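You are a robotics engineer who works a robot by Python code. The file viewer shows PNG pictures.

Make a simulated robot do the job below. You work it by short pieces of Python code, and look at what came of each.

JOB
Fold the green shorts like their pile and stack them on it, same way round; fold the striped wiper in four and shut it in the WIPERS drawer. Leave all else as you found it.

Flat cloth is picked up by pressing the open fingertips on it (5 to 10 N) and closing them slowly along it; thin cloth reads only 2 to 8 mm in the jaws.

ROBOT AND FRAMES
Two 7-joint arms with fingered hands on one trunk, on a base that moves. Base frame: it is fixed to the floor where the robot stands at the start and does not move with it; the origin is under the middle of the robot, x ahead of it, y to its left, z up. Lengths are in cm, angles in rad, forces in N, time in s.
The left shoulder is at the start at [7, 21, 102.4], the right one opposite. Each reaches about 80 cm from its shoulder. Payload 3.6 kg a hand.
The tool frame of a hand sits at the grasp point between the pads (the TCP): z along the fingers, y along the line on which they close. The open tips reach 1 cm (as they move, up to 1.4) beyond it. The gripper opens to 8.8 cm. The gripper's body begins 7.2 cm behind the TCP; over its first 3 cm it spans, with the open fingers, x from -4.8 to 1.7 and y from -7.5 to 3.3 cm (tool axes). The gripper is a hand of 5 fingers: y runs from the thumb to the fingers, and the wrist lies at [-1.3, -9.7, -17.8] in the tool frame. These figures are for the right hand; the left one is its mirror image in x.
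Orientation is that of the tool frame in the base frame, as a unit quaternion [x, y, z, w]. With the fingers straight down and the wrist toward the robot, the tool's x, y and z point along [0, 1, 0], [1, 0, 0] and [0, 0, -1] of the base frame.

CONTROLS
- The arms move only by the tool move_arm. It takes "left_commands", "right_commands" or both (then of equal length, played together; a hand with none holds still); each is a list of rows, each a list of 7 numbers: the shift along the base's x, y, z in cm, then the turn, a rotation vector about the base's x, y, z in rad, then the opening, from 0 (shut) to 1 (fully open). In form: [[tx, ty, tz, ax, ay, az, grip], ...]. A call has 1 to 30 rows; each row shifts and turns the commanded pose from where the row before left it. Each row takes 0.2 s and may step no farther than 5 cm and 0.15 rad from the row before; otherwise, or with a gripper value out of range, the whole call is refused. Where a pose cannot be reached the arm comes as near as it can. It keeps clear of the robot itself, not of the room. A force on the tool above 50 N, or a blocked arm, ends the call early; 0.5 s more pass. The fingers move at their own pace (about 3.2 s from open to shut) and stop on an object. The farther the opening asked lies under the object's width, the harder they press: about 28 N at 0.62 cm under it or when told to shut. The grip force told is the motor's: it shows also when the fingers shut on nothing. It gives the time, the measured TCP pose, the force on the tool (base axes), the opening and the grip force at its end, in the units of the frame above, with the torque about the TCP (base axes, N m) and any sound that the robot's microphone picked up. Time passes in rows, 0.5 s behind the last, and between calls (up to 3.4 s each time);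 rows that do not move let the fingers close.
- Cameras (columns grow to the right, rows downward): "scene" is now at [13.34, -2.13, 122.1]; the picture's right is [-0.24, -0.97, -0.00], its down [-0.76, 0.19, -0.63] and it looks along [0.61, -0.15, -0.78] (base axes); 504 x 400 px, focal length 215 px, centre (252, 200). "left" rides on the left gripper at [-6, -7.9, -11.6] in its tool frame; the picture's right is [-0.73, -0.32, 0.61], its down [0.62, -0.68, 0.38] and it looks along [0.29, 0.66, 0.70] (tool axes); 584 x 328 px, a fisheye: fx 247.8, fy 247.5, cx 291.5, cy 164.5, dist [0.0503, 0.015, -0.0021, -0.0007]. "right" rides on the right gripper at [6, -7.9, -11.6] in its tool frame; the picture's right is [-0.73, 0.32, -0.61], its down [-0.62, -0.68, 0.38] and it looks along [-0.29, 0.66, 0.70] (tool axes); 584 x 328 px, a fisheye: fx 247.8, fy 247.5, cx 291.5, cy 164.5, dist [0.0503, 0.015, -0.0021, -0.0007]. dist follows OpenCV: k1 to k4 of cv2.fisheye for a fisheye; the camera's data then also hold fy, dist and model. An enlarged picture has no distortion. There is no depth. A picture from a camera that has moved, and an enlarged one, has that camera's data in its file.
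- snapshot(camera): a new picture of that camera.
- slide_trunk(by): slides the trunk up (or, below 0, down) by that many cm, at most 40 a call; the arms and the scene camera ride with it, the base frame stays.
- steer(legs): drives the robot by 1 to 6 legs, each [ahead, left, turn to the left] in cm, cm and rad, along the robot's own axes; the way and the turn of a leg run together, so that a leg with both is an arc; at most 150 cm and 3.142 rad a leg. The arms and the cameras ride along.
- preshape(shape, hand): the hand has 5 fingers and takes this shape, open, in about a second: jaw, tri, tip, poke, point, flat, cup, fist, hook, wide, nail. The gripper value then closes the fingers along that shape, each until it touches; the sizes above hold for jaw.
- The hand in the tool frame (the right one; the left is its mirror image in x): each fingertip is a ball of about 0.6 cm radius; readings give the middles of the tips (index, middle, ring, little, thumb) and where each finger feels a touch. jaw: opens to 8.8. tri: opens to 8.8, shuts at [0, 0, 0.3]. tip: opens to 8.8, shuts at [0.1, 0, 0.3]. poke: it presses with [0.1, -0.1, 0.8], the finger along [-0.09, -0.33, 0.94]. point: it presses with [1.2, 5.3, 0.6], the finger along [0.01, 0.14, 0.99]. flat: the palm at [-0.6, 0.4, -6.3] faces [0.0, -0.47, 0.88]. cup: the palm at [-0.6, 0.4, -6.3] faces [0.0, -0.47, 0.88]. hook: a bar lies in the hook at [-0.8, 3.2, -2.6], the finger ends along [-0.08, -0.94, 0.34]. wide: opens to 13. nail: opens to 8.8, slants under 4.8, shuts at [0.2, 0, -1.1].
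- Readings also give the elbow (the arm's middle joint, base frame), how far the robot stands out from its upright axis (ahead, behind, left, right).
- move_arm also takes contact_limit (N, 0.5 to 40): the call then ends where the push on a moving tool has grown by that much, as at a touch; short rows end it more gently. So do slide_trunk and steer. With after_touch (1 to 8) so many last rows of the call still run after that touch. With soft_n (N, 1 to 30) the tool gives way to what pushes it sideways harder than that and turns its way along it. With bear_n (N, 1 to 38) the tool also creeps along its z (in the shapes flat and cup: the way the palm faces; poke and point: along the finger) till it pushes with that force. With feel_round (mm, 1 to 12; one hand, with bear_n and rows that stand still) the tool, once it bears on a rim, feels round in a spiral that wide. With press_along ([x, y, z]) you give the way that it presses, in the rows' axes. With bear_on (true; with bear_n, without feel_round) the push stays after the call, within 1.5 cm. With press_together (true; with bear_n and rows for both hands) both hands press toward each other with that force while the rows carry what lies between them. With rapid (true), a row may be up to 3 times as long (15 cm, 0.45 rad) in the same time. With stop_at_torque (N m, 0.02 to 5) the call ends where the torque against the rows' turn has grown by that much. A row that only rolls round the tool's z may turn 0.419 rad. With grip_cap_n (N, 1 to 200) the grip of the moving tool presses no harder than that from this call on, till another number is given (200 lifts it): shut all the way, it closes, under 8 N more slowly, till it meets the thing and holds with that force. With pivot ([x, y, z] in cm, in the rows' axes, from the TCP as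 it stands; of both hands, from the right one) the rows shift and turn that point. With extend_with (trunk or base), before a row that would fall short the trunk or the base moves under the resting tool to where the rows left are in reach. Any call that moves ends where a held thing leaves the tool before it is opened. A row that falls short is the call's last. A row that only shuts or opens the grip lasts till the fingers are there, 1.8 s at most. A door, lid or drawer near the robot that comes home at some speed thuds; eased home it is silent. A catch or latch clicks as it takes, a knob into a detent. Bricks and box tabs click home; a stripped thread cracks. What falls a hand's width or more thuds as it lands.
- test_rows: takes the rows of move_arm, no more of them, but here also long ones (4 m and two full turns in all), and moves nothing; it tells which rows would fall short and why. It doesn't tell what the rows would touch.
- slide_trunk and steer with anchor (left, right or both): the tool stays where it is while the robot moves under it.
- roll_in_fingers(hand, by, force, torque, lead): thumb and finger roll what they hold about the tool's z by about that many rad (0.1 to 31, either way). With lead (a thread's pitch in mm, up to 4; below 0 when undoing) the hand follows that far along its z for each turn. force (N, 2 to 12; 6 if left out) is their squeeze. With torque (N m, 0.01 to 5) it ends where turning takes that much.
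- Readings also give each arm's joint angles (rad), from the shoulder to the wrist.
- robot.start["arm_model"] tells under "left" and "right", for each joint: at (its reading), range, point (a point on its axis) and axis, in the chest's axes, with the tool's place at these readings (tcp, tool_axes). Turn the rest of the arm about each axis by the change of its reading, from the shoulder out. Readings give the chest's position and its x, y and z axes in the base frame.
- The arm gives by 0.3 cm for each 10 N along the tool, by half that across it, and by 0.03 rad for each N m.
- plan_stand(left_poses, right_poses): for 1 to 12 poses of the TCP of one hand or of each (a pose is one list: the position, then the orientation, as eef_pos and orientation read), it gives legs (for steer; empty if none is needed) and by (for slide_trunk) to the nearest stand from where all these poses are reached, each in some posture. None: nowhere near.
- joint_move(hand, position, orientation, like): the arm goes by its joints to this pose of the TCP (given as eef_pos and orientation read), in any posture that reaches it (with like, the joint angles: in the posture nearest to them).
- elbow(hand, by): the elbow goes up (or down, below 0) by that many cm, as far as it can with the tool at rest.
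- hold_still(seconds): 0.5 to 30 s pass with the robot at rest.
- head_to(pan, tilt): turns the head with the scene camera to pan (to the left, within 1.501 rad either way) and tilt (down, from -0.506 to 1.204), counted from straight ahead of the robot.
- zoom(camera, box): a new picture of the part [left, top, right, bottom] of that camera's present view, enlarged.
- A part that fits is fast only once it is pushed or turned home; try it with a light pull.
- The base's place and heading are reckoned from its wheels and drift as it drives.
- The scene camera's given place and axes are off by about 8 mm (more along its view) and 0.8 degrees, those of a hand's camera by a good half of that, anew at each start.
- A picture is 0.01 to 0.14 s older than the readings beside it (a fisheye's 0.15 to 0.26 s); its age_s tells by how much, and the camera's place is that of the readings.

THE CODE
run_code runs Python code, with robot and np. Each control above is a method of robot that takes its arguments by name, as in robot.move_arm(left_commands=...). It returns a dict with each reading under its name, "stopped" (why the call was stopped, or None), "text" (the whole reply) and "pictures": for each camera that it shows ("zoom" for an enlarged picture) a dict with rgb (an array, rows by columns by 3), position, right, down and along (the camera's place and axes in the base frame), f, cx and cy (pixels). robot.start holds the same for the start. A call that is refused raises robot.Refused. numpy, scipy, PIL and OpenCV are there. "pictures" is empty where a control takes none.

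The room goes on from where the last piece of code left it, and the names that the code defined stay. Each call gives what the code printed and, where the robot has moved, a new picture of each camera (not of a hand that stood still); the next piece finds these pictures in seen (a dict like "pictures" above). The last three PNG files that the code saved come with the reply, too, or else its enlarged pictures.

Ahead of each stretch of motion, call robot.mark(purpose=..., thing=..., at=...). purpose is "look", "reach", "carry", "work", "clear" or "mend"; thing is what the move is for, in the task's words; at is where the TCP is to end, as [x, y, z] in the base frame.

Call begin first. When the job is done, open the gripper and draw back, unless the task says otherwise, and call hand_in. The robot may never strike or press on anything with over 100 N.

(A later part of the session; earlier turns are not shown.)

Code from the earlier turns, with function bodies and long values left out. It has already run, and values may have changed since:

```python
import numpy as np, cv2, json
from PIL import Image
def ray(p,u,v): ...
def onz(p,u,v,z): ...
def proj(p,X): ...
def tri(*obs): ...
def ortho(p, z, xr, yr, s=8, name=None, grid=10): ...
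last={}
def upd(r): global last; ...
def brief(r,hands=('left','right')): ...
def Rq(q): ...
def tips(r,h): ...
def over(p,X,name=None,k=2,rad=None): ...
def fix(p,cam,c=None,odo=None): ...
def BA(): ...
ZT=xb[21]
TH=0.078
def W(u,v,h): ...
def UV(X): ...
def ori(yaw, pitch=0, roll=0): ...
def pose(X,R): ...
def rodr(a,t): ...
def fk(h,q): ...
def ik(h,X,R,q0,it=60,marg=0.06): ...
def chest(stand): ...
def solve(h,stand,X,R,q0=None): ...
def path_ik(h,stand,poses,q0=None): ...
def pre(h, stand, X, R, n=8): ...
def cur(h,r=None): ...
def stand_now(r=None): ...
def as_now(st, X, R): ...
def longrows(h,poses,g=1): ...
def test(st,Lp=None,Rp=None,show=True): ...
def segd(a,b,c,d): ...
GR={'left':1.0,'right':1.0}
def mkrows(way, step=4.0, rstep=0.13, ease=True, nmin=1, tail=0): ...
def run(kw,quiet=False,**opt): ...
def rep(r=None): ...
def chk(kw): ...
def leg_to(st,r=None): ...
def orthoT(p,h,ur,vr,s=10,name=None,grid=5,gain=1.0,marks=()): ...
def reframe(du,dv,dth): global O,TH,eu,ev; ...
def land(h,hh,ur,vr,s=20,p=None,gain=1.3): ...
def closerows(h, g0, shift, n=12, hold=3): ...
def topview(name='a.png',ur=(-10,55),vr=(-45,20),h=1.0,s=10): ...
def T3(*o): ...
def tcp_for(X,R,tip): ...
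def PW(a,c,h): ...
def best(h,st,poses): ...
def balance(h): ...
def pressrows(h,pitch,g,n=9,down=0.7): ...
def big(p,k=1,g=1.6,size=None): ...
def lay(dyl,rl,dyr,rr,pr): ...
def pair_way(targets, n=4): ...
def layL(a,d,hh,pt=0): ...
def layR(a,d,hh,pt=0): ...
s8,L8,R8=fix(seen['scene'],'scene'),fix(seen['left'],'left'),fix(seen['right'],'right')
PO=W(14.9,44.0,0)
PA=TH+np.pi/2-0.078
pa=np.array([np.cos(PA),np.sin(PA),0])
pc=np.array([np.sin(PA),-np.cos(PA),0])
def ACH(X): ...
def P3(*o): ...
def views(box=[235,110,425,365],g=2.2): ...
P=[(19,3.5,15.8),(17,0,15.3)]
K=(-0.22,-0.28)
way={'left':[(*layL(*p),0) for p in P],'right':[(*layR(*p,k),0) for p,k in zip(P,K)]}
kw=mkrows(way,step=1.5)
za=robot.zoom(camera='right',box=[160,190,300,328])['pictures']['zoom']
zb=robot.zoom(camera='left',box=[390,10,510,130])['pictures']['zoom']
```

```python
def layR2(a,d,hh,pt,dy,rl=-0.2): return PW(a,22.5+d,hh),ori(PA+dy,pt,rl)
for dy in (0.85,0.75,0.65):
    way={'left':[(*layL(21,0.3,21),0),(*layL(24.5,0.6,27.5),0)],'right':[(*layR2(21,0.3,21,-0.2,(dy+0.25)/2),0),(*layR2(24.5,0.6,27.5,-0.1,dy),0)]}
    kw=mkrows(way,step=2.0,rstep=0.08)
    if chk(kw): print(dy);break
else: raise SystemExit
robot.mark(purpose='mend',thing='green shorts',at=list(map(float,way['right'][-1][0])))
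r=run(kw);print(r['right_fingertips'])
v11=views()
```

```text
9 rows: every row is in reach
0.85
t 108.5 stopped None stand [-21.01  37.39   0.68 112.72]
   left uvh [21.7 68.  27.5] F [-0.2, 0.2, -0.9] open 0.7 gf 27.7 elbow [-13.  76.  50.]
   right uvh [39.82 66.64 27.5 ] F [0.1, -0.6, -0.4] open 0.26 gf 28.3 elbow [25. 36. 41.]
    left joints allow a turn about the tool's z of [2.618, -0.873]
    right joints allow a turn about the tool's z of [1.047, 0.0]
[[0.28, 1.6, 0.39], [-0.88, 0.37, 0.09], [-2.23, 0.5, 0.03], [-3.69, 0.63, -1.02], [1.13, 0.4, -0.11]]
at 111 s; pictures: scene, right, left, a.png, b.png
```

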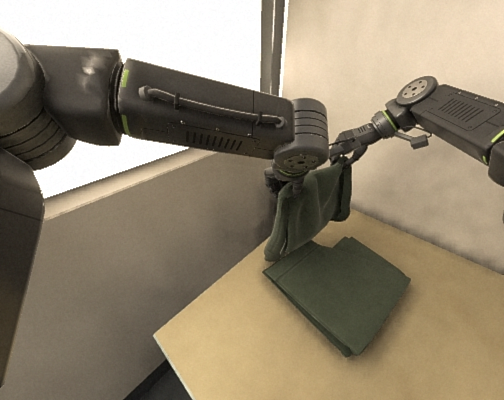

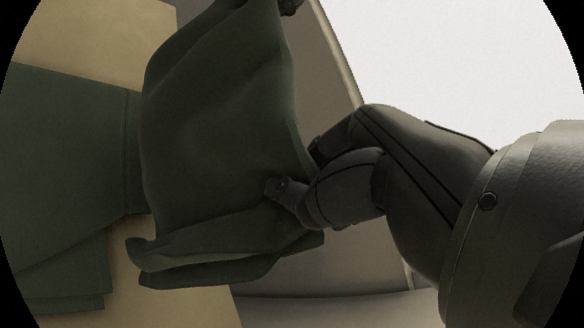

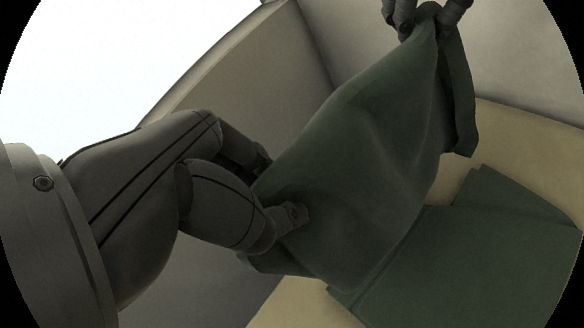

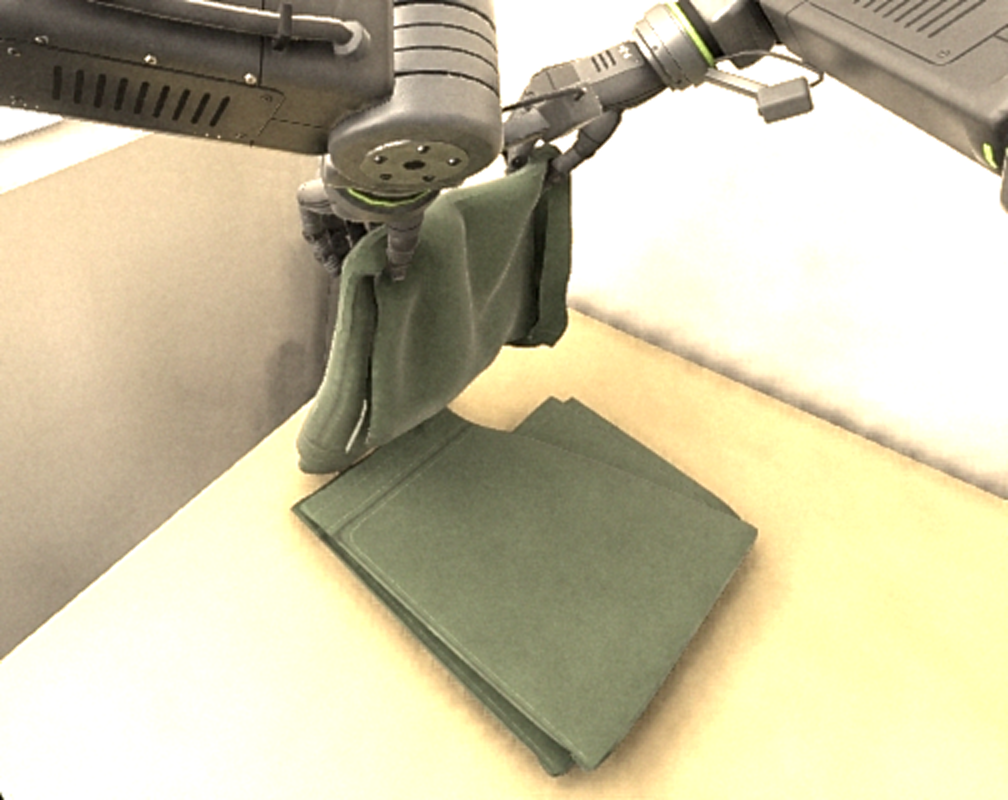

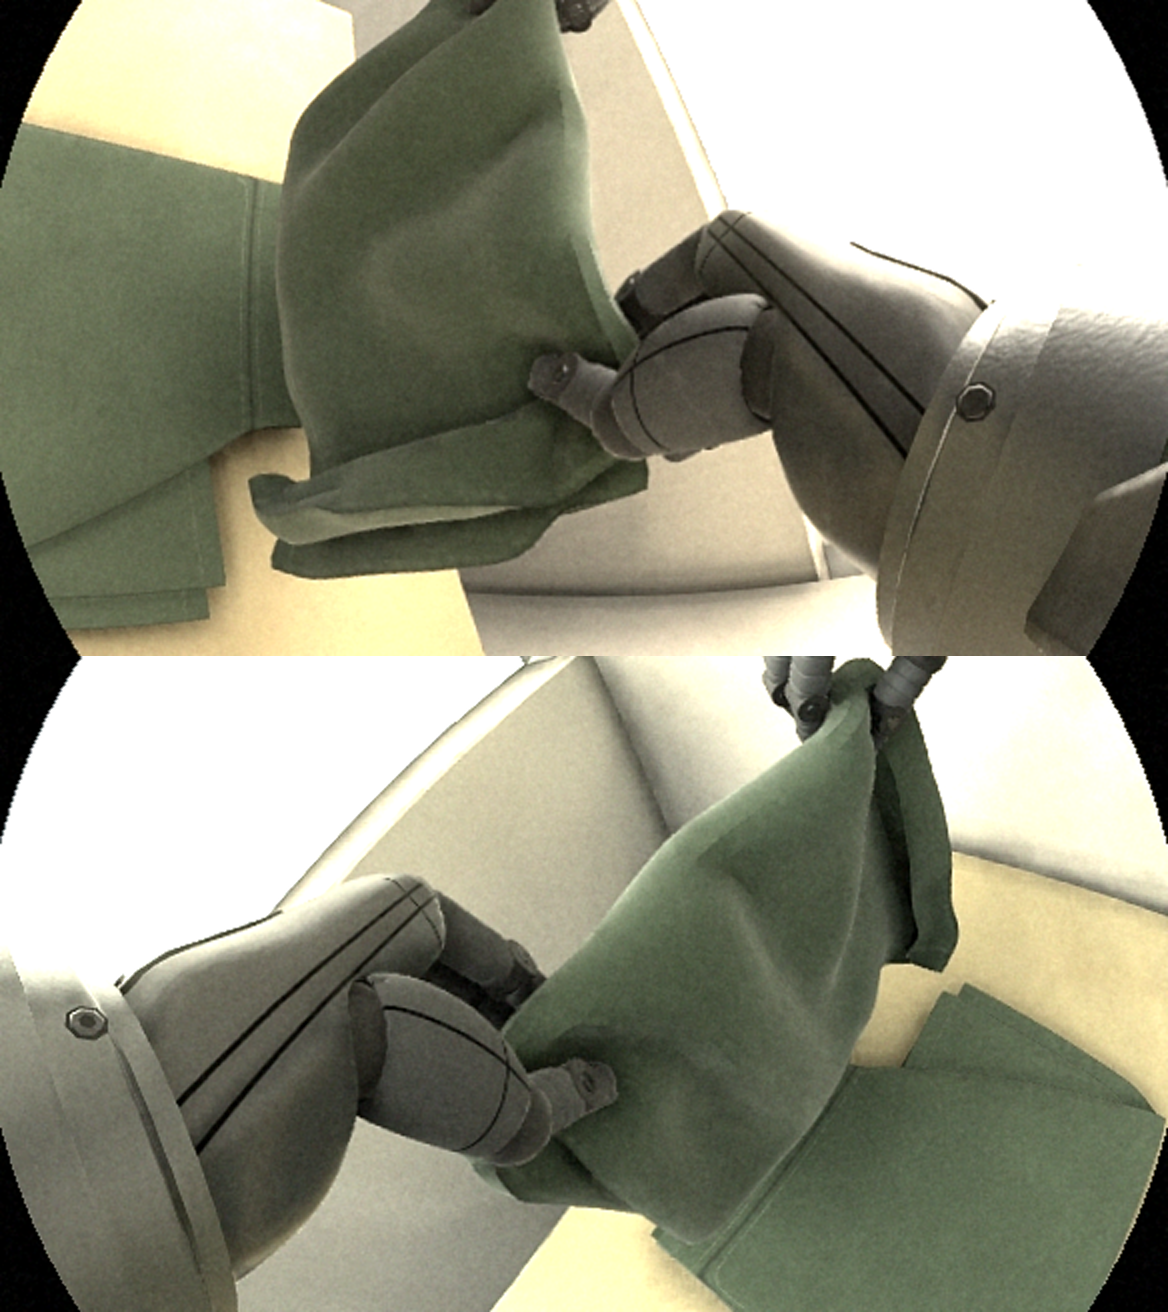

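```python
za=robot.zoom(camera='right',box=[100,170,260,328])['pictures']['zoom']
zb=robot.zoom(camera='left',box=[380,10,540,170])['pictures']['zoom']
zc=robot.zoom(camera='scene',box=[300,145,384,235])['pictures']['zoom']
Image.fromarray(np.hstack([big(za,g=2.6),big(zb,g=2.6)])).save('a.png')
Image.fromarray(big(zc,2,g=2)).save('b.png')
fa,fb,fc=fix(za,'right'),fix(zb,'left'),fix(zc,'scene')
sz,Lz,Rz=v11
print('outer',P3((Rz,126,238),(Lz,457,139)),P3((Rz,126,238),(Lz,455,152)),'inner',P3((Rz,136,283),(Lz,472,157)),'foot',P3((Rz,156,238),(Lz,442,153)))
```

```text
outer (array([20.1, 23.2, 14.6]), [1.11, 1.11]) (array([20.4, 23.1, 12.3]), [0.75, 0.75]) inner (array([20.3, 27.4,  7.7]), [0.97, 0.97]) foot (array([23. , 23.2, 11.2]), [0.15, 0.15])
at 111 s; pictures: a.png, b.png
```

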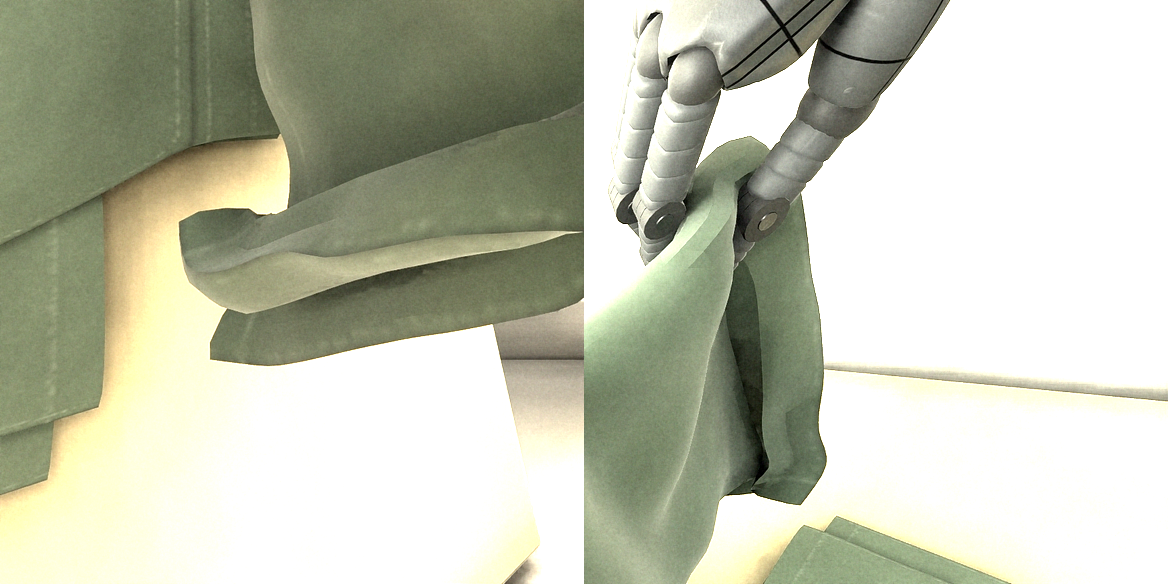

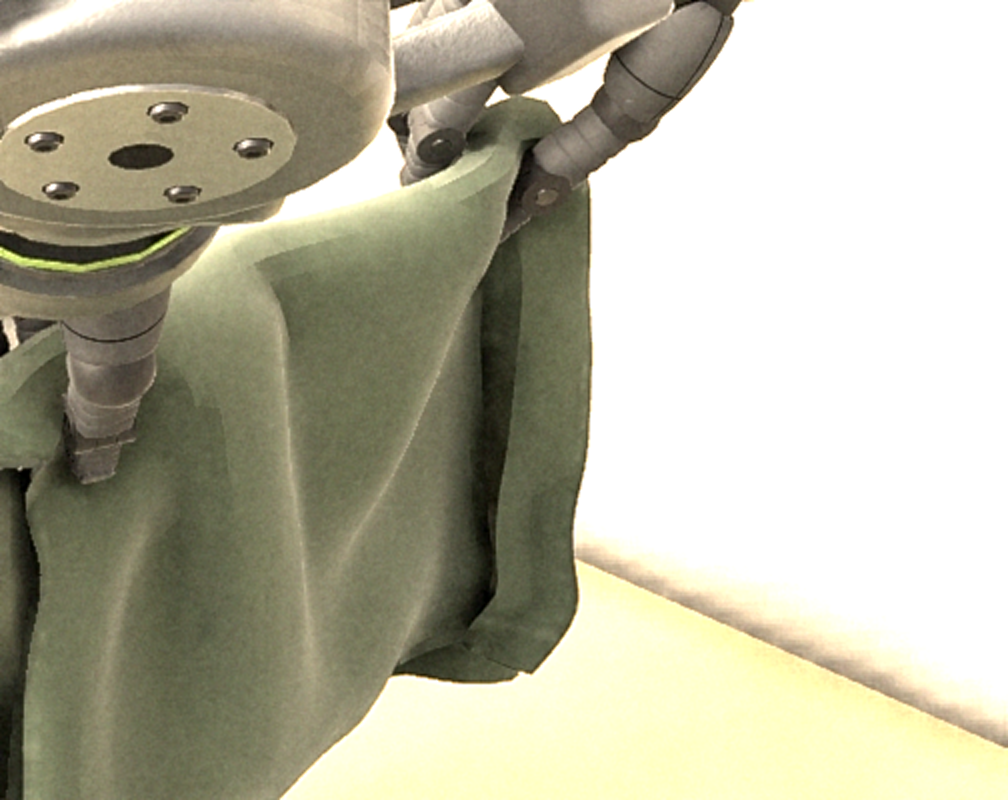

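```python
P=[(24.3,2.2,23.5),(23,1.6,19.6),(19.3,0,16.7),(14,-0.6,13)];K=(-0.1,-0.12,-0.2,-0.3)
for DY in ((0.85,0.85,0.85,0.75),(0.8,0.8,0.75,0.65),(0.75,0.7,0.65,0.55)):
    way={'left':[(*layL(*p),0) for p in P],'right':[(*layR2(*p,k,dy),0) for p,k,dy in zip(P,K,DY)]}
    kw=mkrows(way,step=1.8)
    if chk(kw): print(DY);break
else: raise SystemExit
robot.mark(purpose='carry',thing='green shorts',at=list(map(float,way['right'][-1][0])))
r=run(kw)
v12=views()
```

```text
13 rows: right hand would fall short: row 2 (row 2: joint 5, 6 at its end (1 is at the shoulder); short by 1.7 cm and 0.017 rad; another posture of the arm reaches the last pose; with extend_with the robot looks for a place from which the rows are in reach)
13 rows: every row is in reach
(0.8, 0.8, 0.75, 0.65)
t 113.6 stopped None stand [-21.01  37.39   0.68 112.7 ]
   left uvh [19.63 57.74 13.03] F [0.1, 0.2, 0.1] open 0.7 gf 28.2 elbow [-5. 73. 44.]
   right uvh [37.82 56.19 13.04] F [-0.1, -0.5, 0.6] open 0.26 gf 27.9 elbow [28. 18. 31.]
    left joints allow a turn about the tool's z of [3.665, -1.222]
    right joints allow a turn about the tool's z of [0.698, -0.698]
at 114 s; pictures: scene, right, left, a.png, b.png
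```

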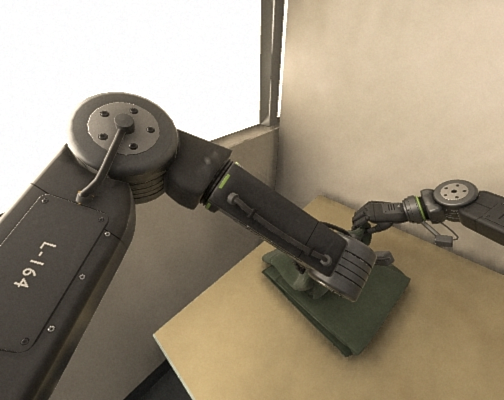

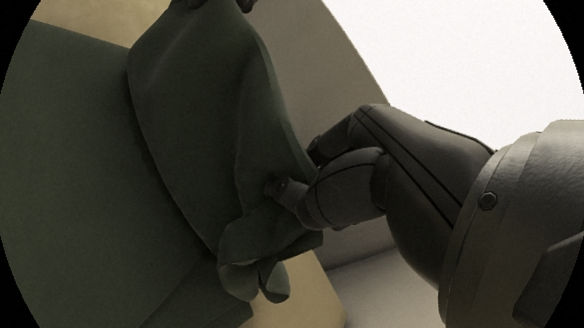

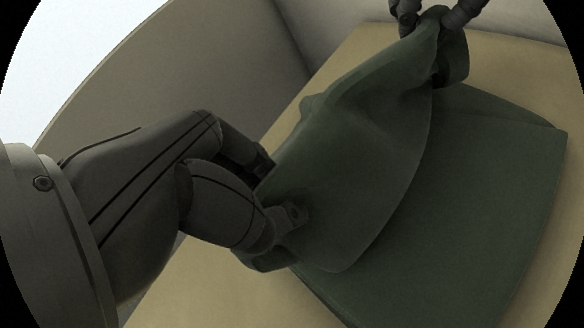

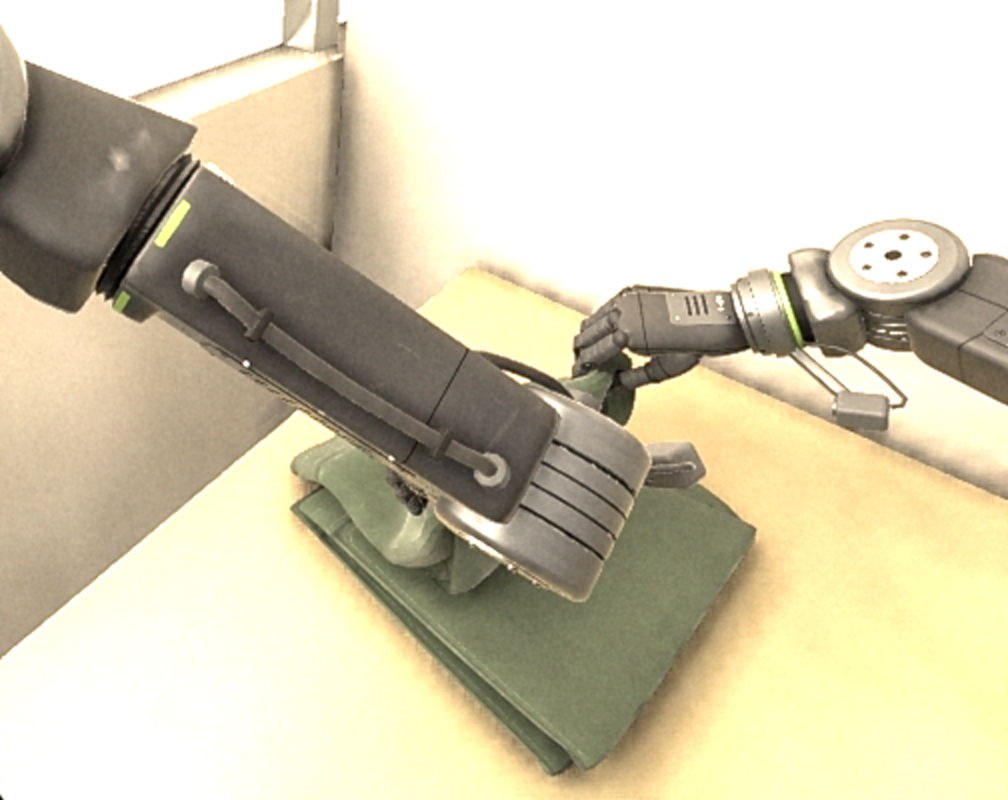

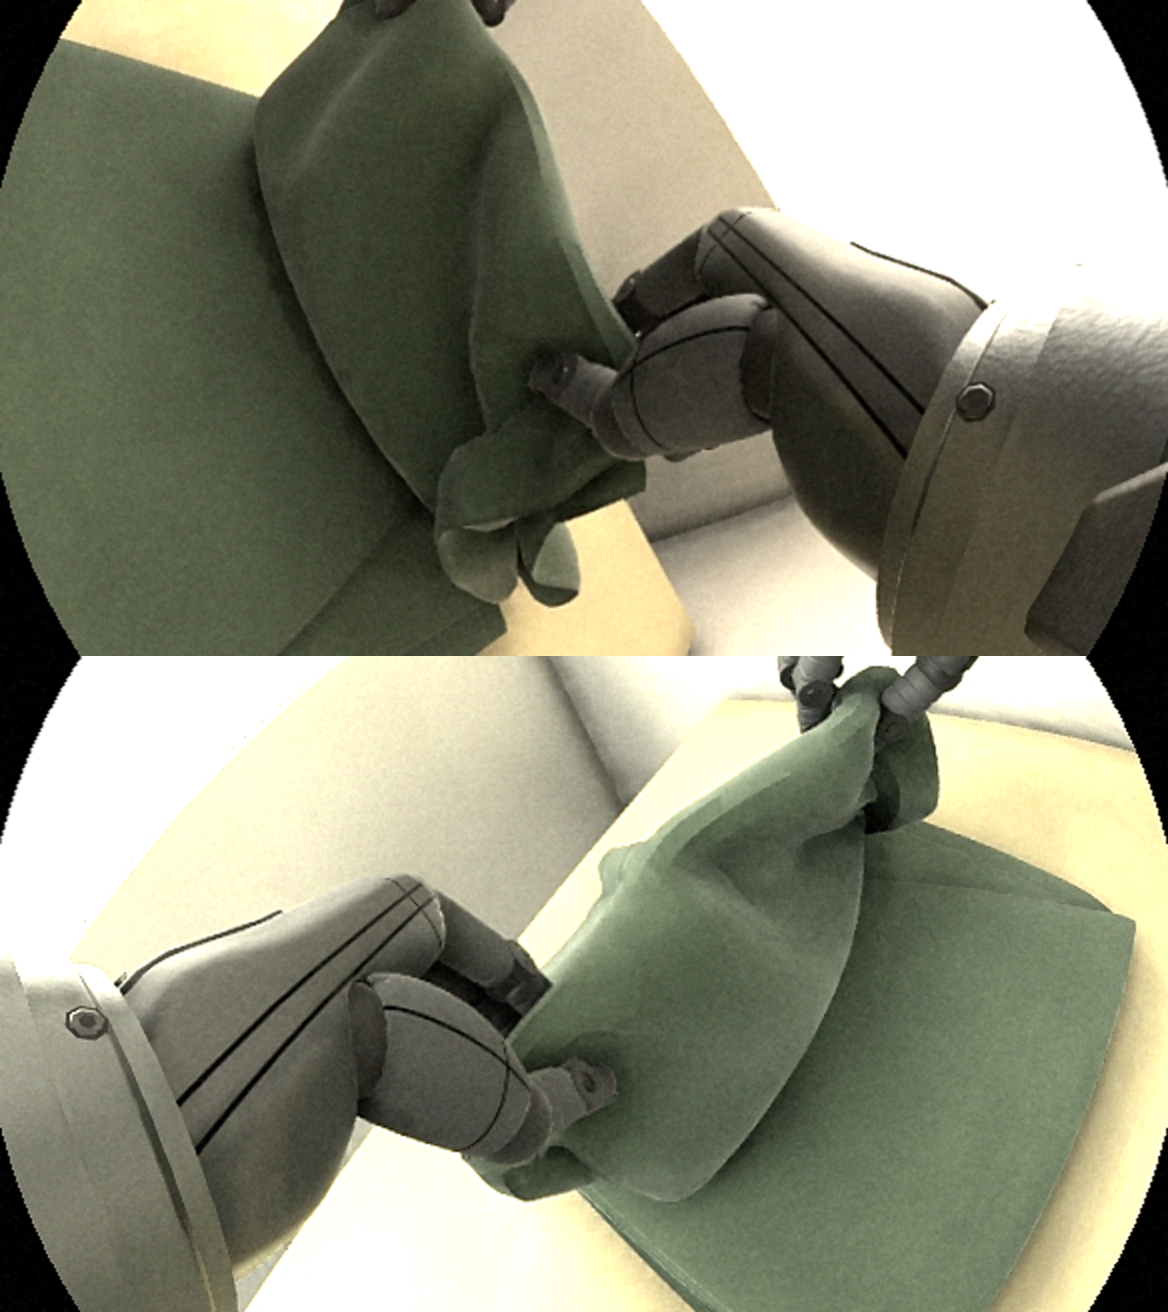

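```python
P=[(8.5,-0.6,9.3),(3.6,-0.3,6.0)]
for K,DY in (((-0.45,-0.6),(0.45,0.2)),((-0.4,-0.5),(0.45,0.2)),((-0.4,-0.5),(0.4,0.05))):
    way={'left':[(*layL(*p),0) for p in P],'right':[(*layR2(*p,k,dy),0) for p,k,dy in zip(P,K,DY)]}
    kw=mkrows(way,step=1.6,rstep=0.08)
    if chk(kw): print(K,DY);break
else: raise SystemExit
robot.mark(purpose='carry',thing='green shorts',at=list(map(float,way['right'][-1][0])))
r=run(kw)
v13=views(box=[235,200,425,365])
```

```text
9 rows: every row is in reach
(-0.45, -0.6) (0.45, 0.2)
t 116.3 stopped None stand [-21.01  37.39   0.68 112.72]
   left uvh [19.14 47.27  5.99] F [-0.3, 2.4, 1.0] open 0.7 gf 28.2 elbow [ 0. 65. 38.]
   right uvh [37.29 45.86  5.96] F [0.5, -0.9, 1.5] open 0.26 gf 28.2 elbow [20.  6. 25.]
    left joints allow a turn about the tool's z of [4.014, 0.0]
    right joints allow a turn about the tool's z of [0.873, -2.443]
at 116 s; pictures: scene, right, left, a.png, b.png
```

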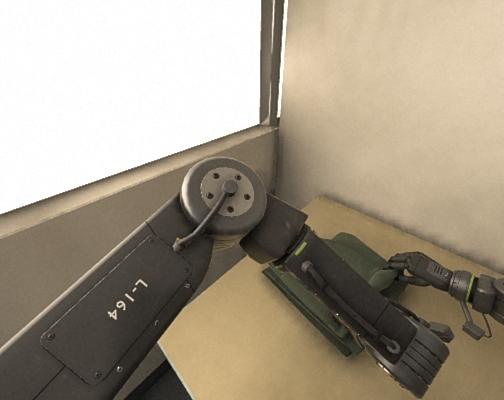

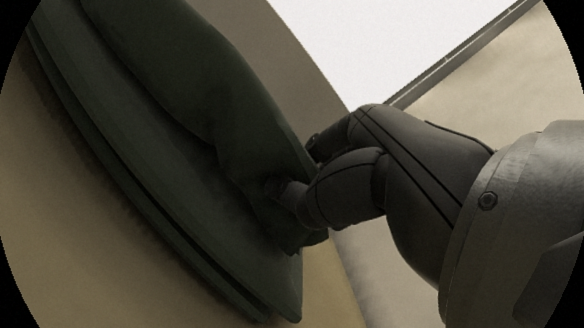

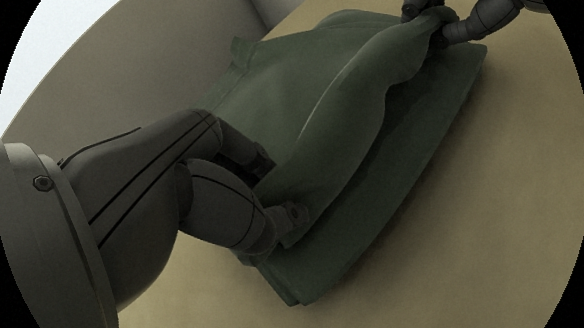

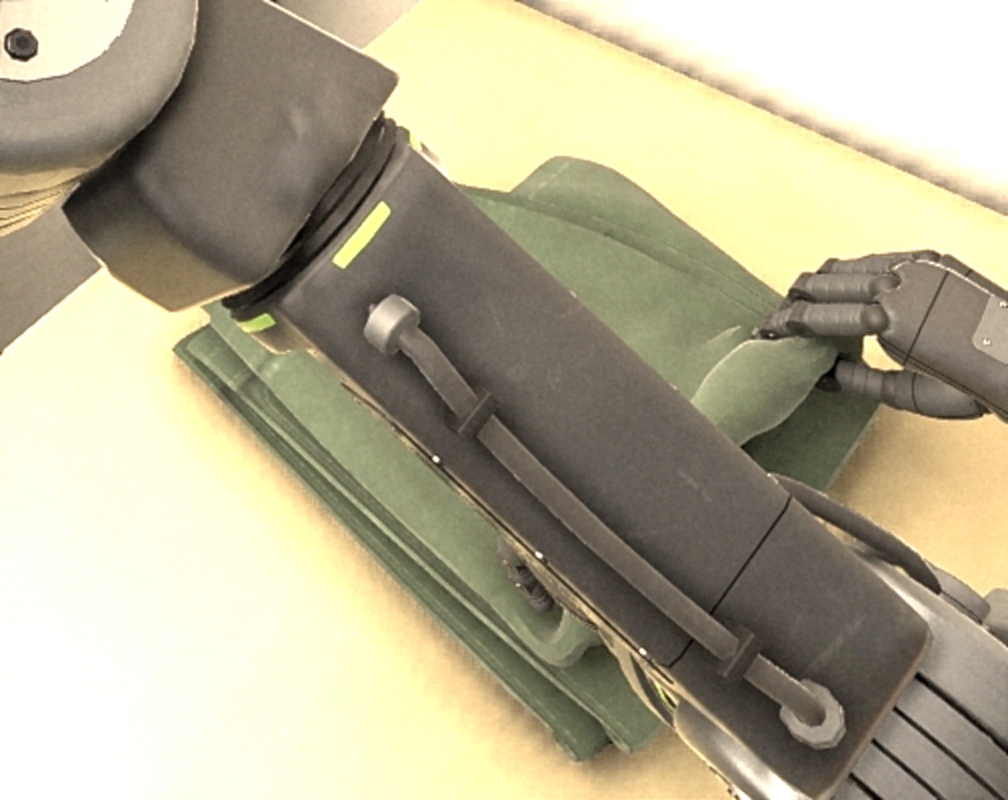

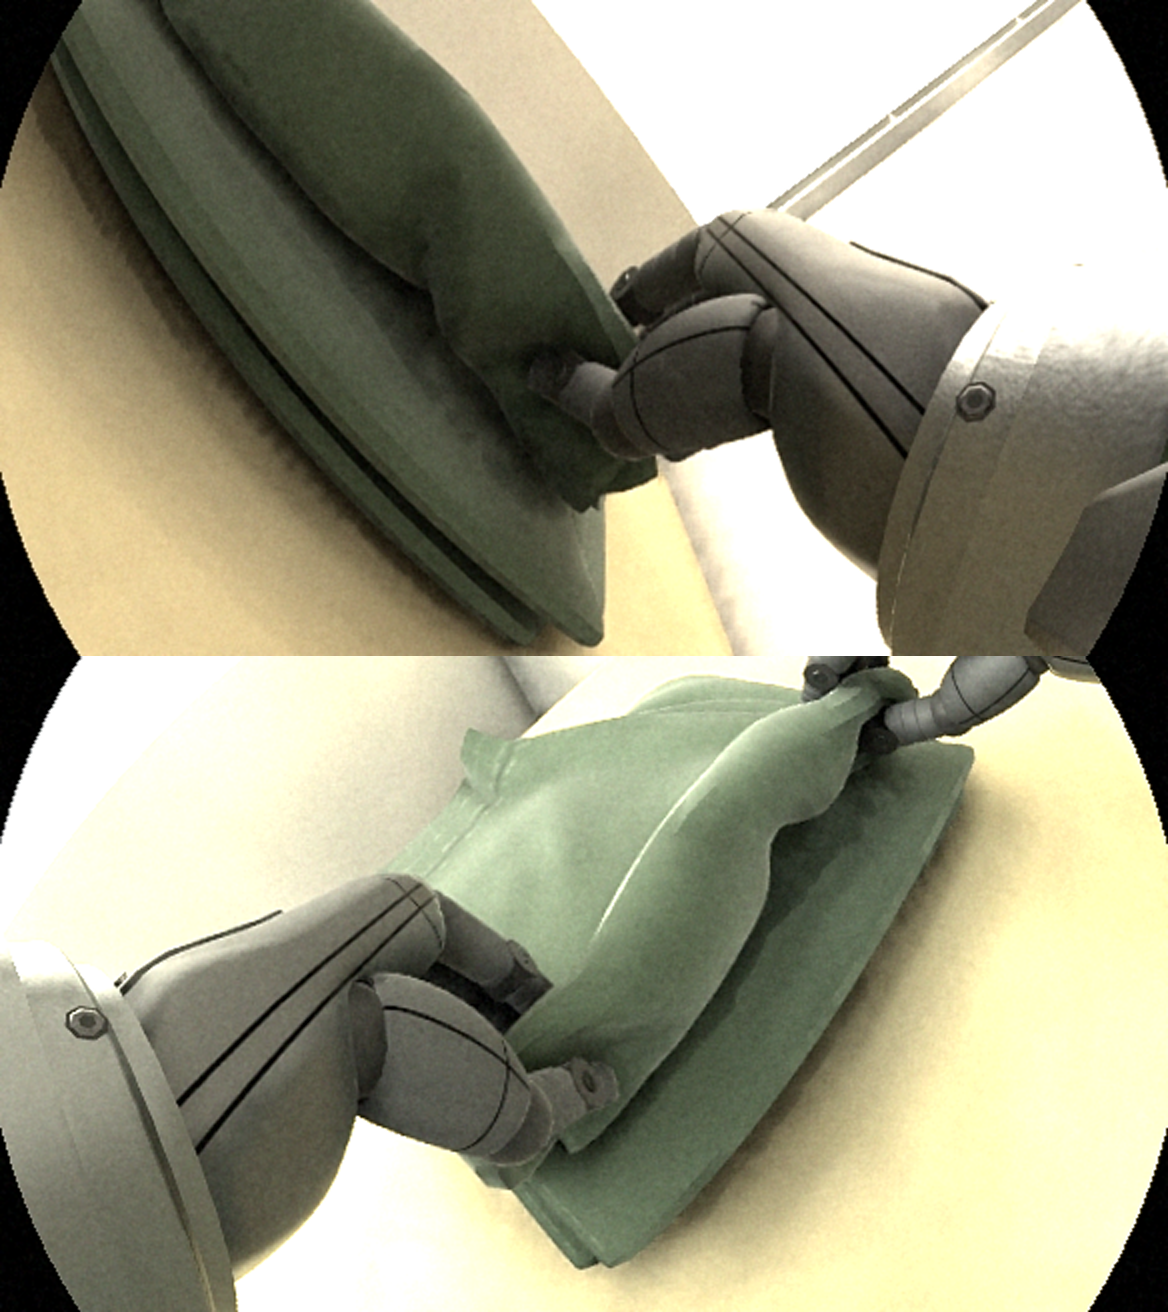

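```python
def layL2(a,d,hh,pt,dy,rl): return PW(a,4.3+d,hh),ori(PA+dy,pt,rl)
way1={'left':[(*layL2(2.6,-0.3,6.2,0,-0.45,-0.25),0.5)],'right':[(*layR2(2.6,-0.3,6.0,-0.55,0.15),0.5)]}
way2={'left':way1['left']+[(*layL2(-4.5,-0.3,6.6,0,-0.55,-0.25),0.6)],'right':way1['right']+[(*layR2(-4.5,-0.3,5.9,-0.35,0.0),0.6)]}
k1=mkrows(way1,nmin=7,ease=False)
ok=chk(mkrows(way2,step=1.5))
if ok:
    robot.mark(purpose='clear',thing='green shorts',at=list(map(float,way2['right'][-1][0])))
    def join(*ks): return {k:sum((x[k] for x in ks),[]) for k in ks[0]}
    def mkrows_from(prev,way,**o):
        # rows that continue from the last waypoints of prev
        global last
        sv=last;sg=dict(GR);last=dict(last)
        for h in prev:
            X,R,g=prev[h][-1];last[h+'_eef_pos']=list(X);last[h+'_orientation']=list(R.as_quat());GR[h]=g
        try: return mkrows(way,**o)
        finally: last=sv;GR.update(sg)
    k2=mkrows_from(way1,{h:way2[h][1:] for h in way2},step=1.3)
    r=run(join(k1,k2))
    v14=views(box=[235,200,425,365])
```

```text
7 rows: left hand would fall short: row 3, 4, 5, 6, 7 (row 3: the arm would meet the robot's body; short by 1.0 cm and 0.017 rad; no clear posture reaches the last pose from here; it does with the base -10.0 cm ahead and 0.0 to the left; it does with the tool turned by [-0.209, 0.14, -0.07] rad about the base axes; with extend_with the robot looks for a place from which the rows are in reach)
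at 116 s; pictures: scene
```

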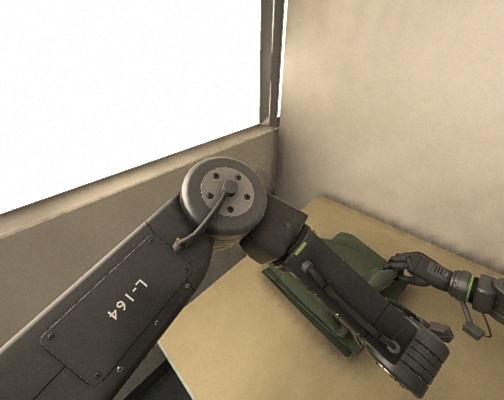

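```python
way1={'left':[(*layL2(3.4,-0.3,6.4,0,-0.48,-0.25),0.5)],'right':[(*layR2(3.0,-0.3,6.0,-0.45,0.1),0.5)]}
k1=mkrows(way1,nmin=7,ease=False)
if chk(k1):
    robot.mark(purpose='clear',thing='green shorts',at=list(map(float,layR2(-4.5,-0.3,6,0,0)[0])))
    r=run(k1)
    s=stand_now();d=UV(PO-7.5*pa)-UV(PO)
    r=upd(robot.steer(legs=[leg_to((s[0]+d[0],s[1]+d[1],s[2]))]));rep()
    v14=views(box=[200,180,400,345])
```

```text
7 rows: every row is in reach
t 118.2 stopped None stand [-21.01  37.39   0.68 112.79]
   left uvh [19.17 47.01  6.38] F [-0.7, 0.0, 0.7] open 4.35 gf 0.1 elbow [ 0. 66. 38.]
   right uvh [37.31 45.25  6.01] F [0.4, -1.4, 1.0] open 4.22 gf 0.1 elbow [20.  5. 27.]
    left joints allow a turn about the tool's z of [3.84, -0.175]
    right joints allow a turn about the tool's z of [0.175, -2.793]
t 120.2 stopped None stand [-21.84  30.09   0.68 112.79]
   left uvh [18.46 39.51  6.39] F [-0.2, 0.1, 0.6] open 4.38 gf 0.1 elbow [-1. 58. 38.]
   right uvh [36.58 37.65  6.04] F [0.3, -1.6, 0.9] open 4.22 gf 0.0 elbow [20. -2. 27.]
at 120 s; pictures: scene, right, left, a.png, b.png
```

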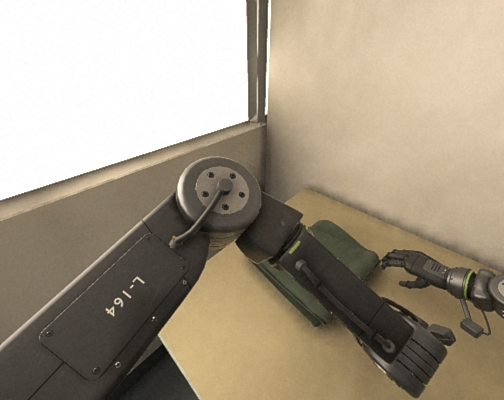

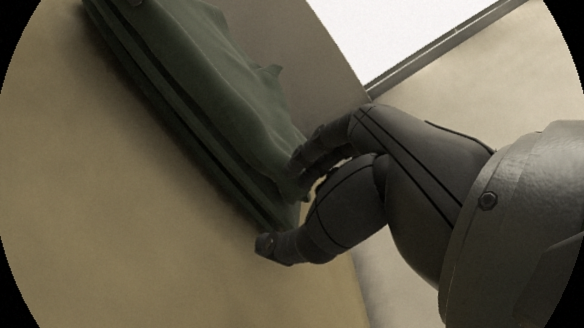

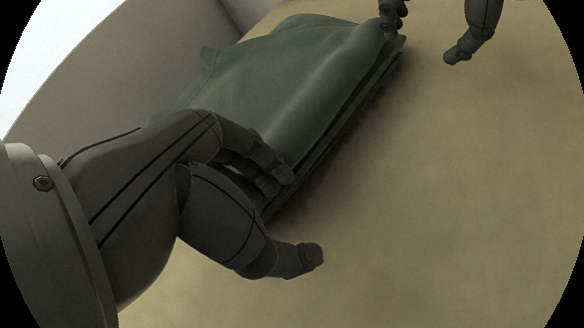

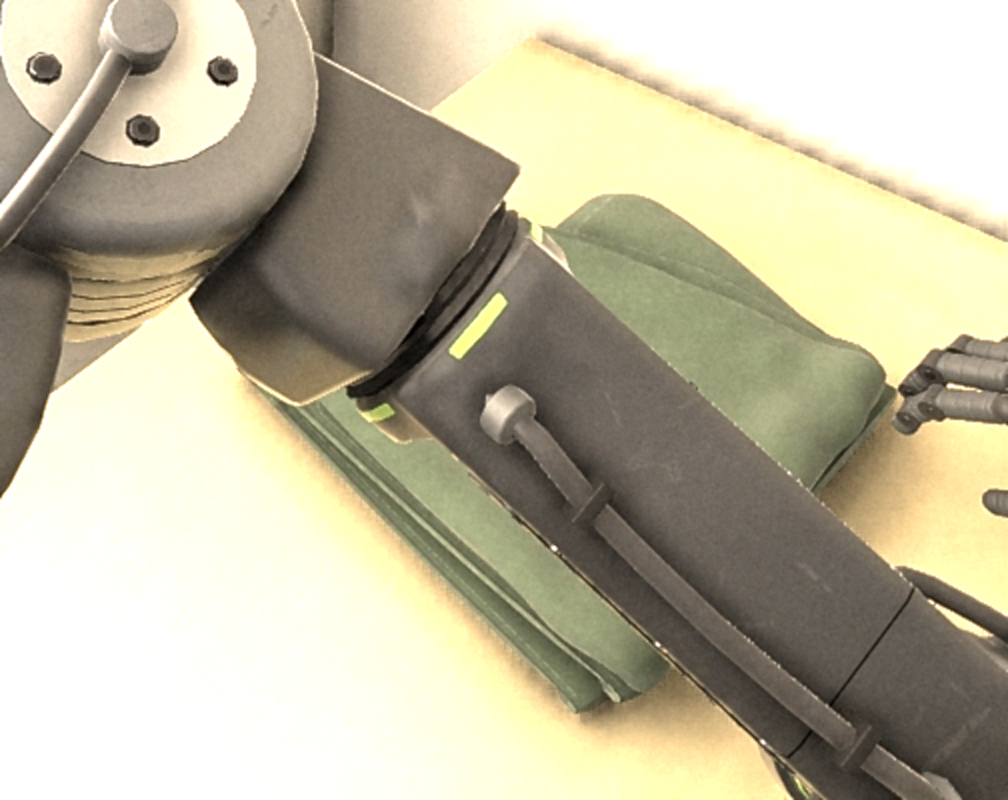

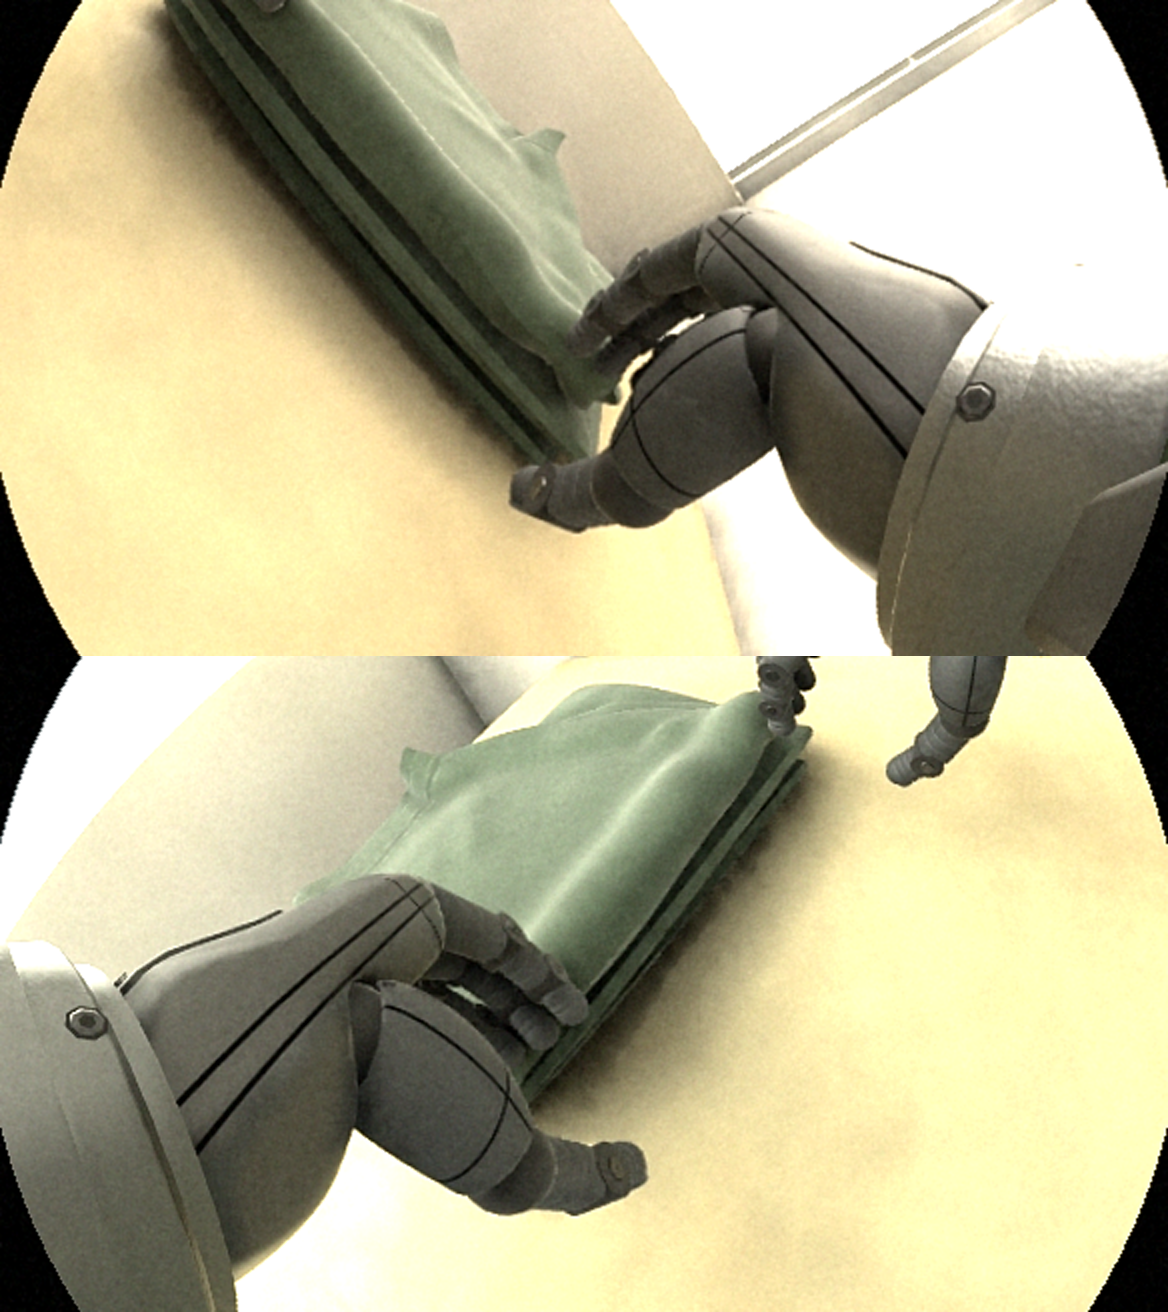

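```python
def body(x,y,hh,yaw=0,pt=0,rl=0,st=None):
    st=st or stand_now();c,C=chest(st);X=C@np.array([x,y,0])+c;X[2]=ZT+hh
    return X,ori(TH+st[2]+yaw,pt,rl)
XL,RLn=cur('left');XR,RRn=cur('right')
way={'left':[(XL+np.array([0,0,7]),ori(PA-0.6,0,-0.2),0.6),(*body(45,10,17,0.1),0.6),(*body(43,32,17,-0.1),0.6)],
     'right':[(XR+np.array([0,0,5]),ori(PA,-0.3,-0.1),0.6),(W(35,38,15),ori(PA-0.1,-0.15,0),0.6),(W(34,38,17),ori(PA-0.2,-0.1,0),0.6)]}
kw=mkrows(way,step=4)
if chk(kw):
    robot.mark(purpose='clear',thing='green shorts',at=list(map(float,way['left'][-1][0])))
    r=run(kw)
    z=robot.zoom(camera='scene',box=[225,195,400,334])['pictures']['zoom'];Image.fromarray(big(z,2)).save('a.png')
    orthoT(fix(z,'scene'),4.5,(8,52),(35,78),s=16,name='b.png',gain=1.4);
```

```text
17 rows: every row is in reach
t 125.0 stopped None stand [-21.84  30.09   0.68 112.75]
   left uvh [-8.47 82.09 16.95] F [0.5, -0.9, 0.3] open 5.12 gf 0.1 elbow [-47.  76.  32.]
   right uvh [34.01 38.08 16.98] F [-0.1, -0.1, -0.1] open 5.34 gf 0.1 elbow [22. -0. 29.]
    left joints allow a turn about the tool's z of [1.745, -0.698]
    right joints allow a turn about the tool's z of [0.873, -1.047]
at 125 s; pictures: scene, right, left, a.png, b.png
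```

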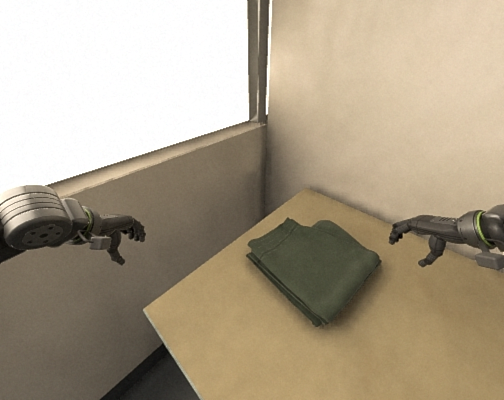

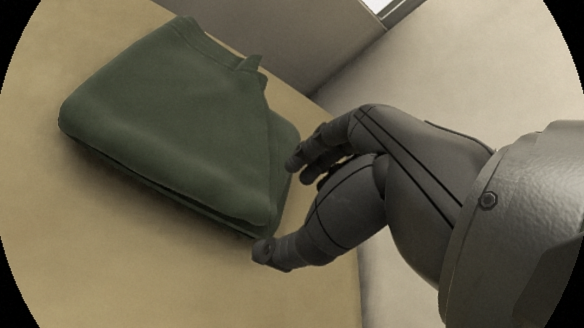

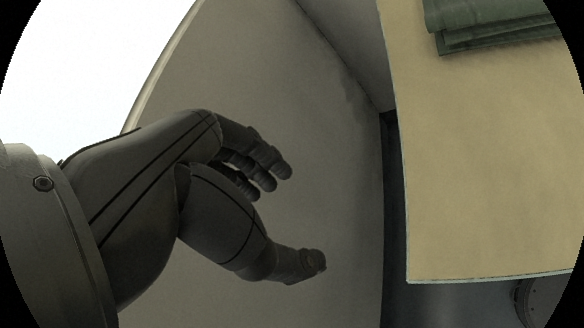

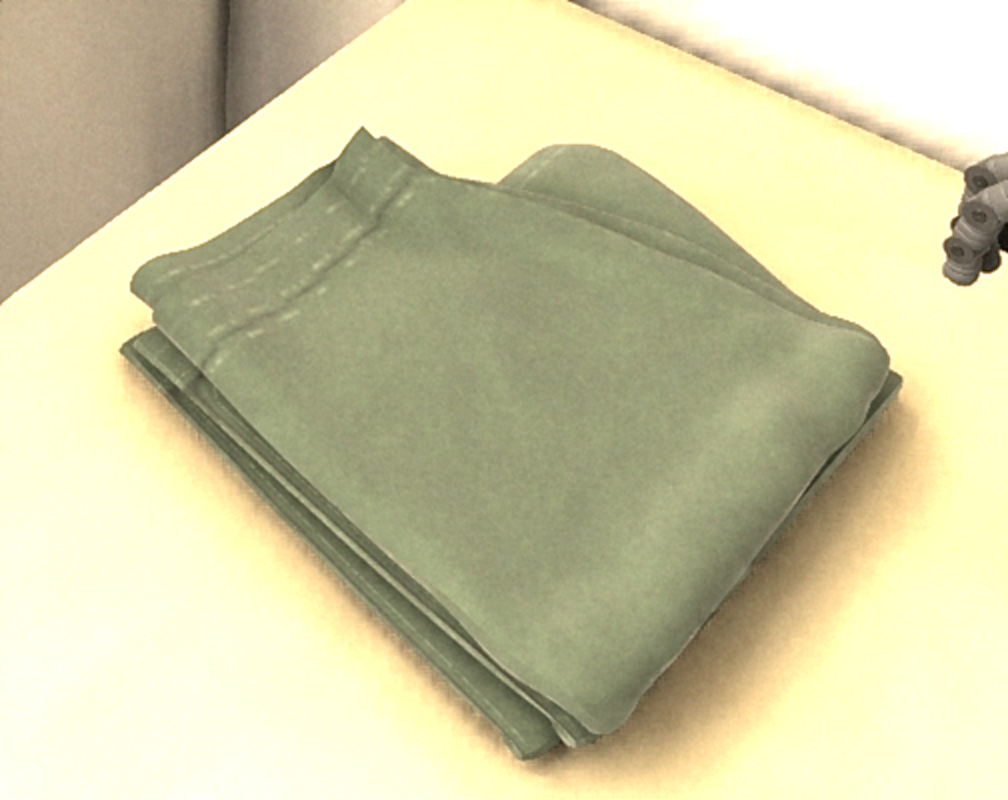

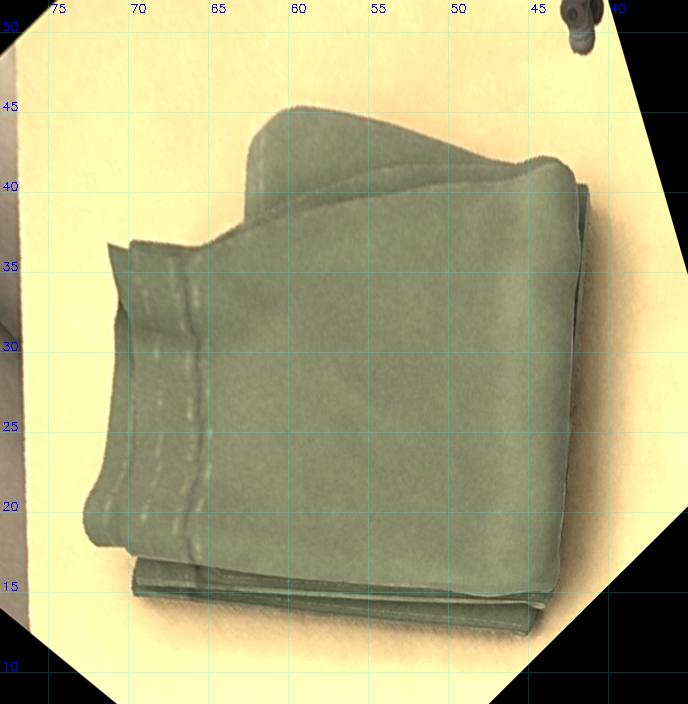

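```python
za=robot.zoom(camera='right',box=[215,45,325,155])['pictures']['zoom']
za2=robot.zoom(camera='right',box=[220,140,330,250])['pictures']['zoom']
zb=robot.zoom(camera='left',box=[410,0,520,70])['pictures']['zoom']
zc=robot.zoom(camera='scene',box=[270,200,354,267])['pictures']['zoom']
Image.fromarray(np.hstack([big(za,g=2.4),big(za2,g=2.6)])).save('a.png')
Image.fromarray(big(zc,2,g=1.8)).save('b.png')
Image.fromarray(big(zb,1.5,g=1.8)).save('c.png')
fz=fix(z,'scene');Rz=fix(seen['right'],'right')
print('waist tip',P3((fz,181,63),(Rz,262,55)),'lower waist corner',P3((fz,192,68),(Rz,267,77)),'hem hump',P3((fz,290,72),(Rz,294,124)),'waist near',P3((fz,70,135),(Rz,187,16)))
```

```text
waist tip (array([26.4, 16.5,  8.1]), [0.08, 0.08]) lower waist corner (array([27.3, 19.8,  4.7]), [0.04, 0.04]) hem hump (array([18.5, 26.6,  5.9]), [0.08, 0.08]) waist near (array([28.5,  1.8,  5. ]), [0.02, 0.02])
at 125 s; pictures: a.png, b.png, c.png
```

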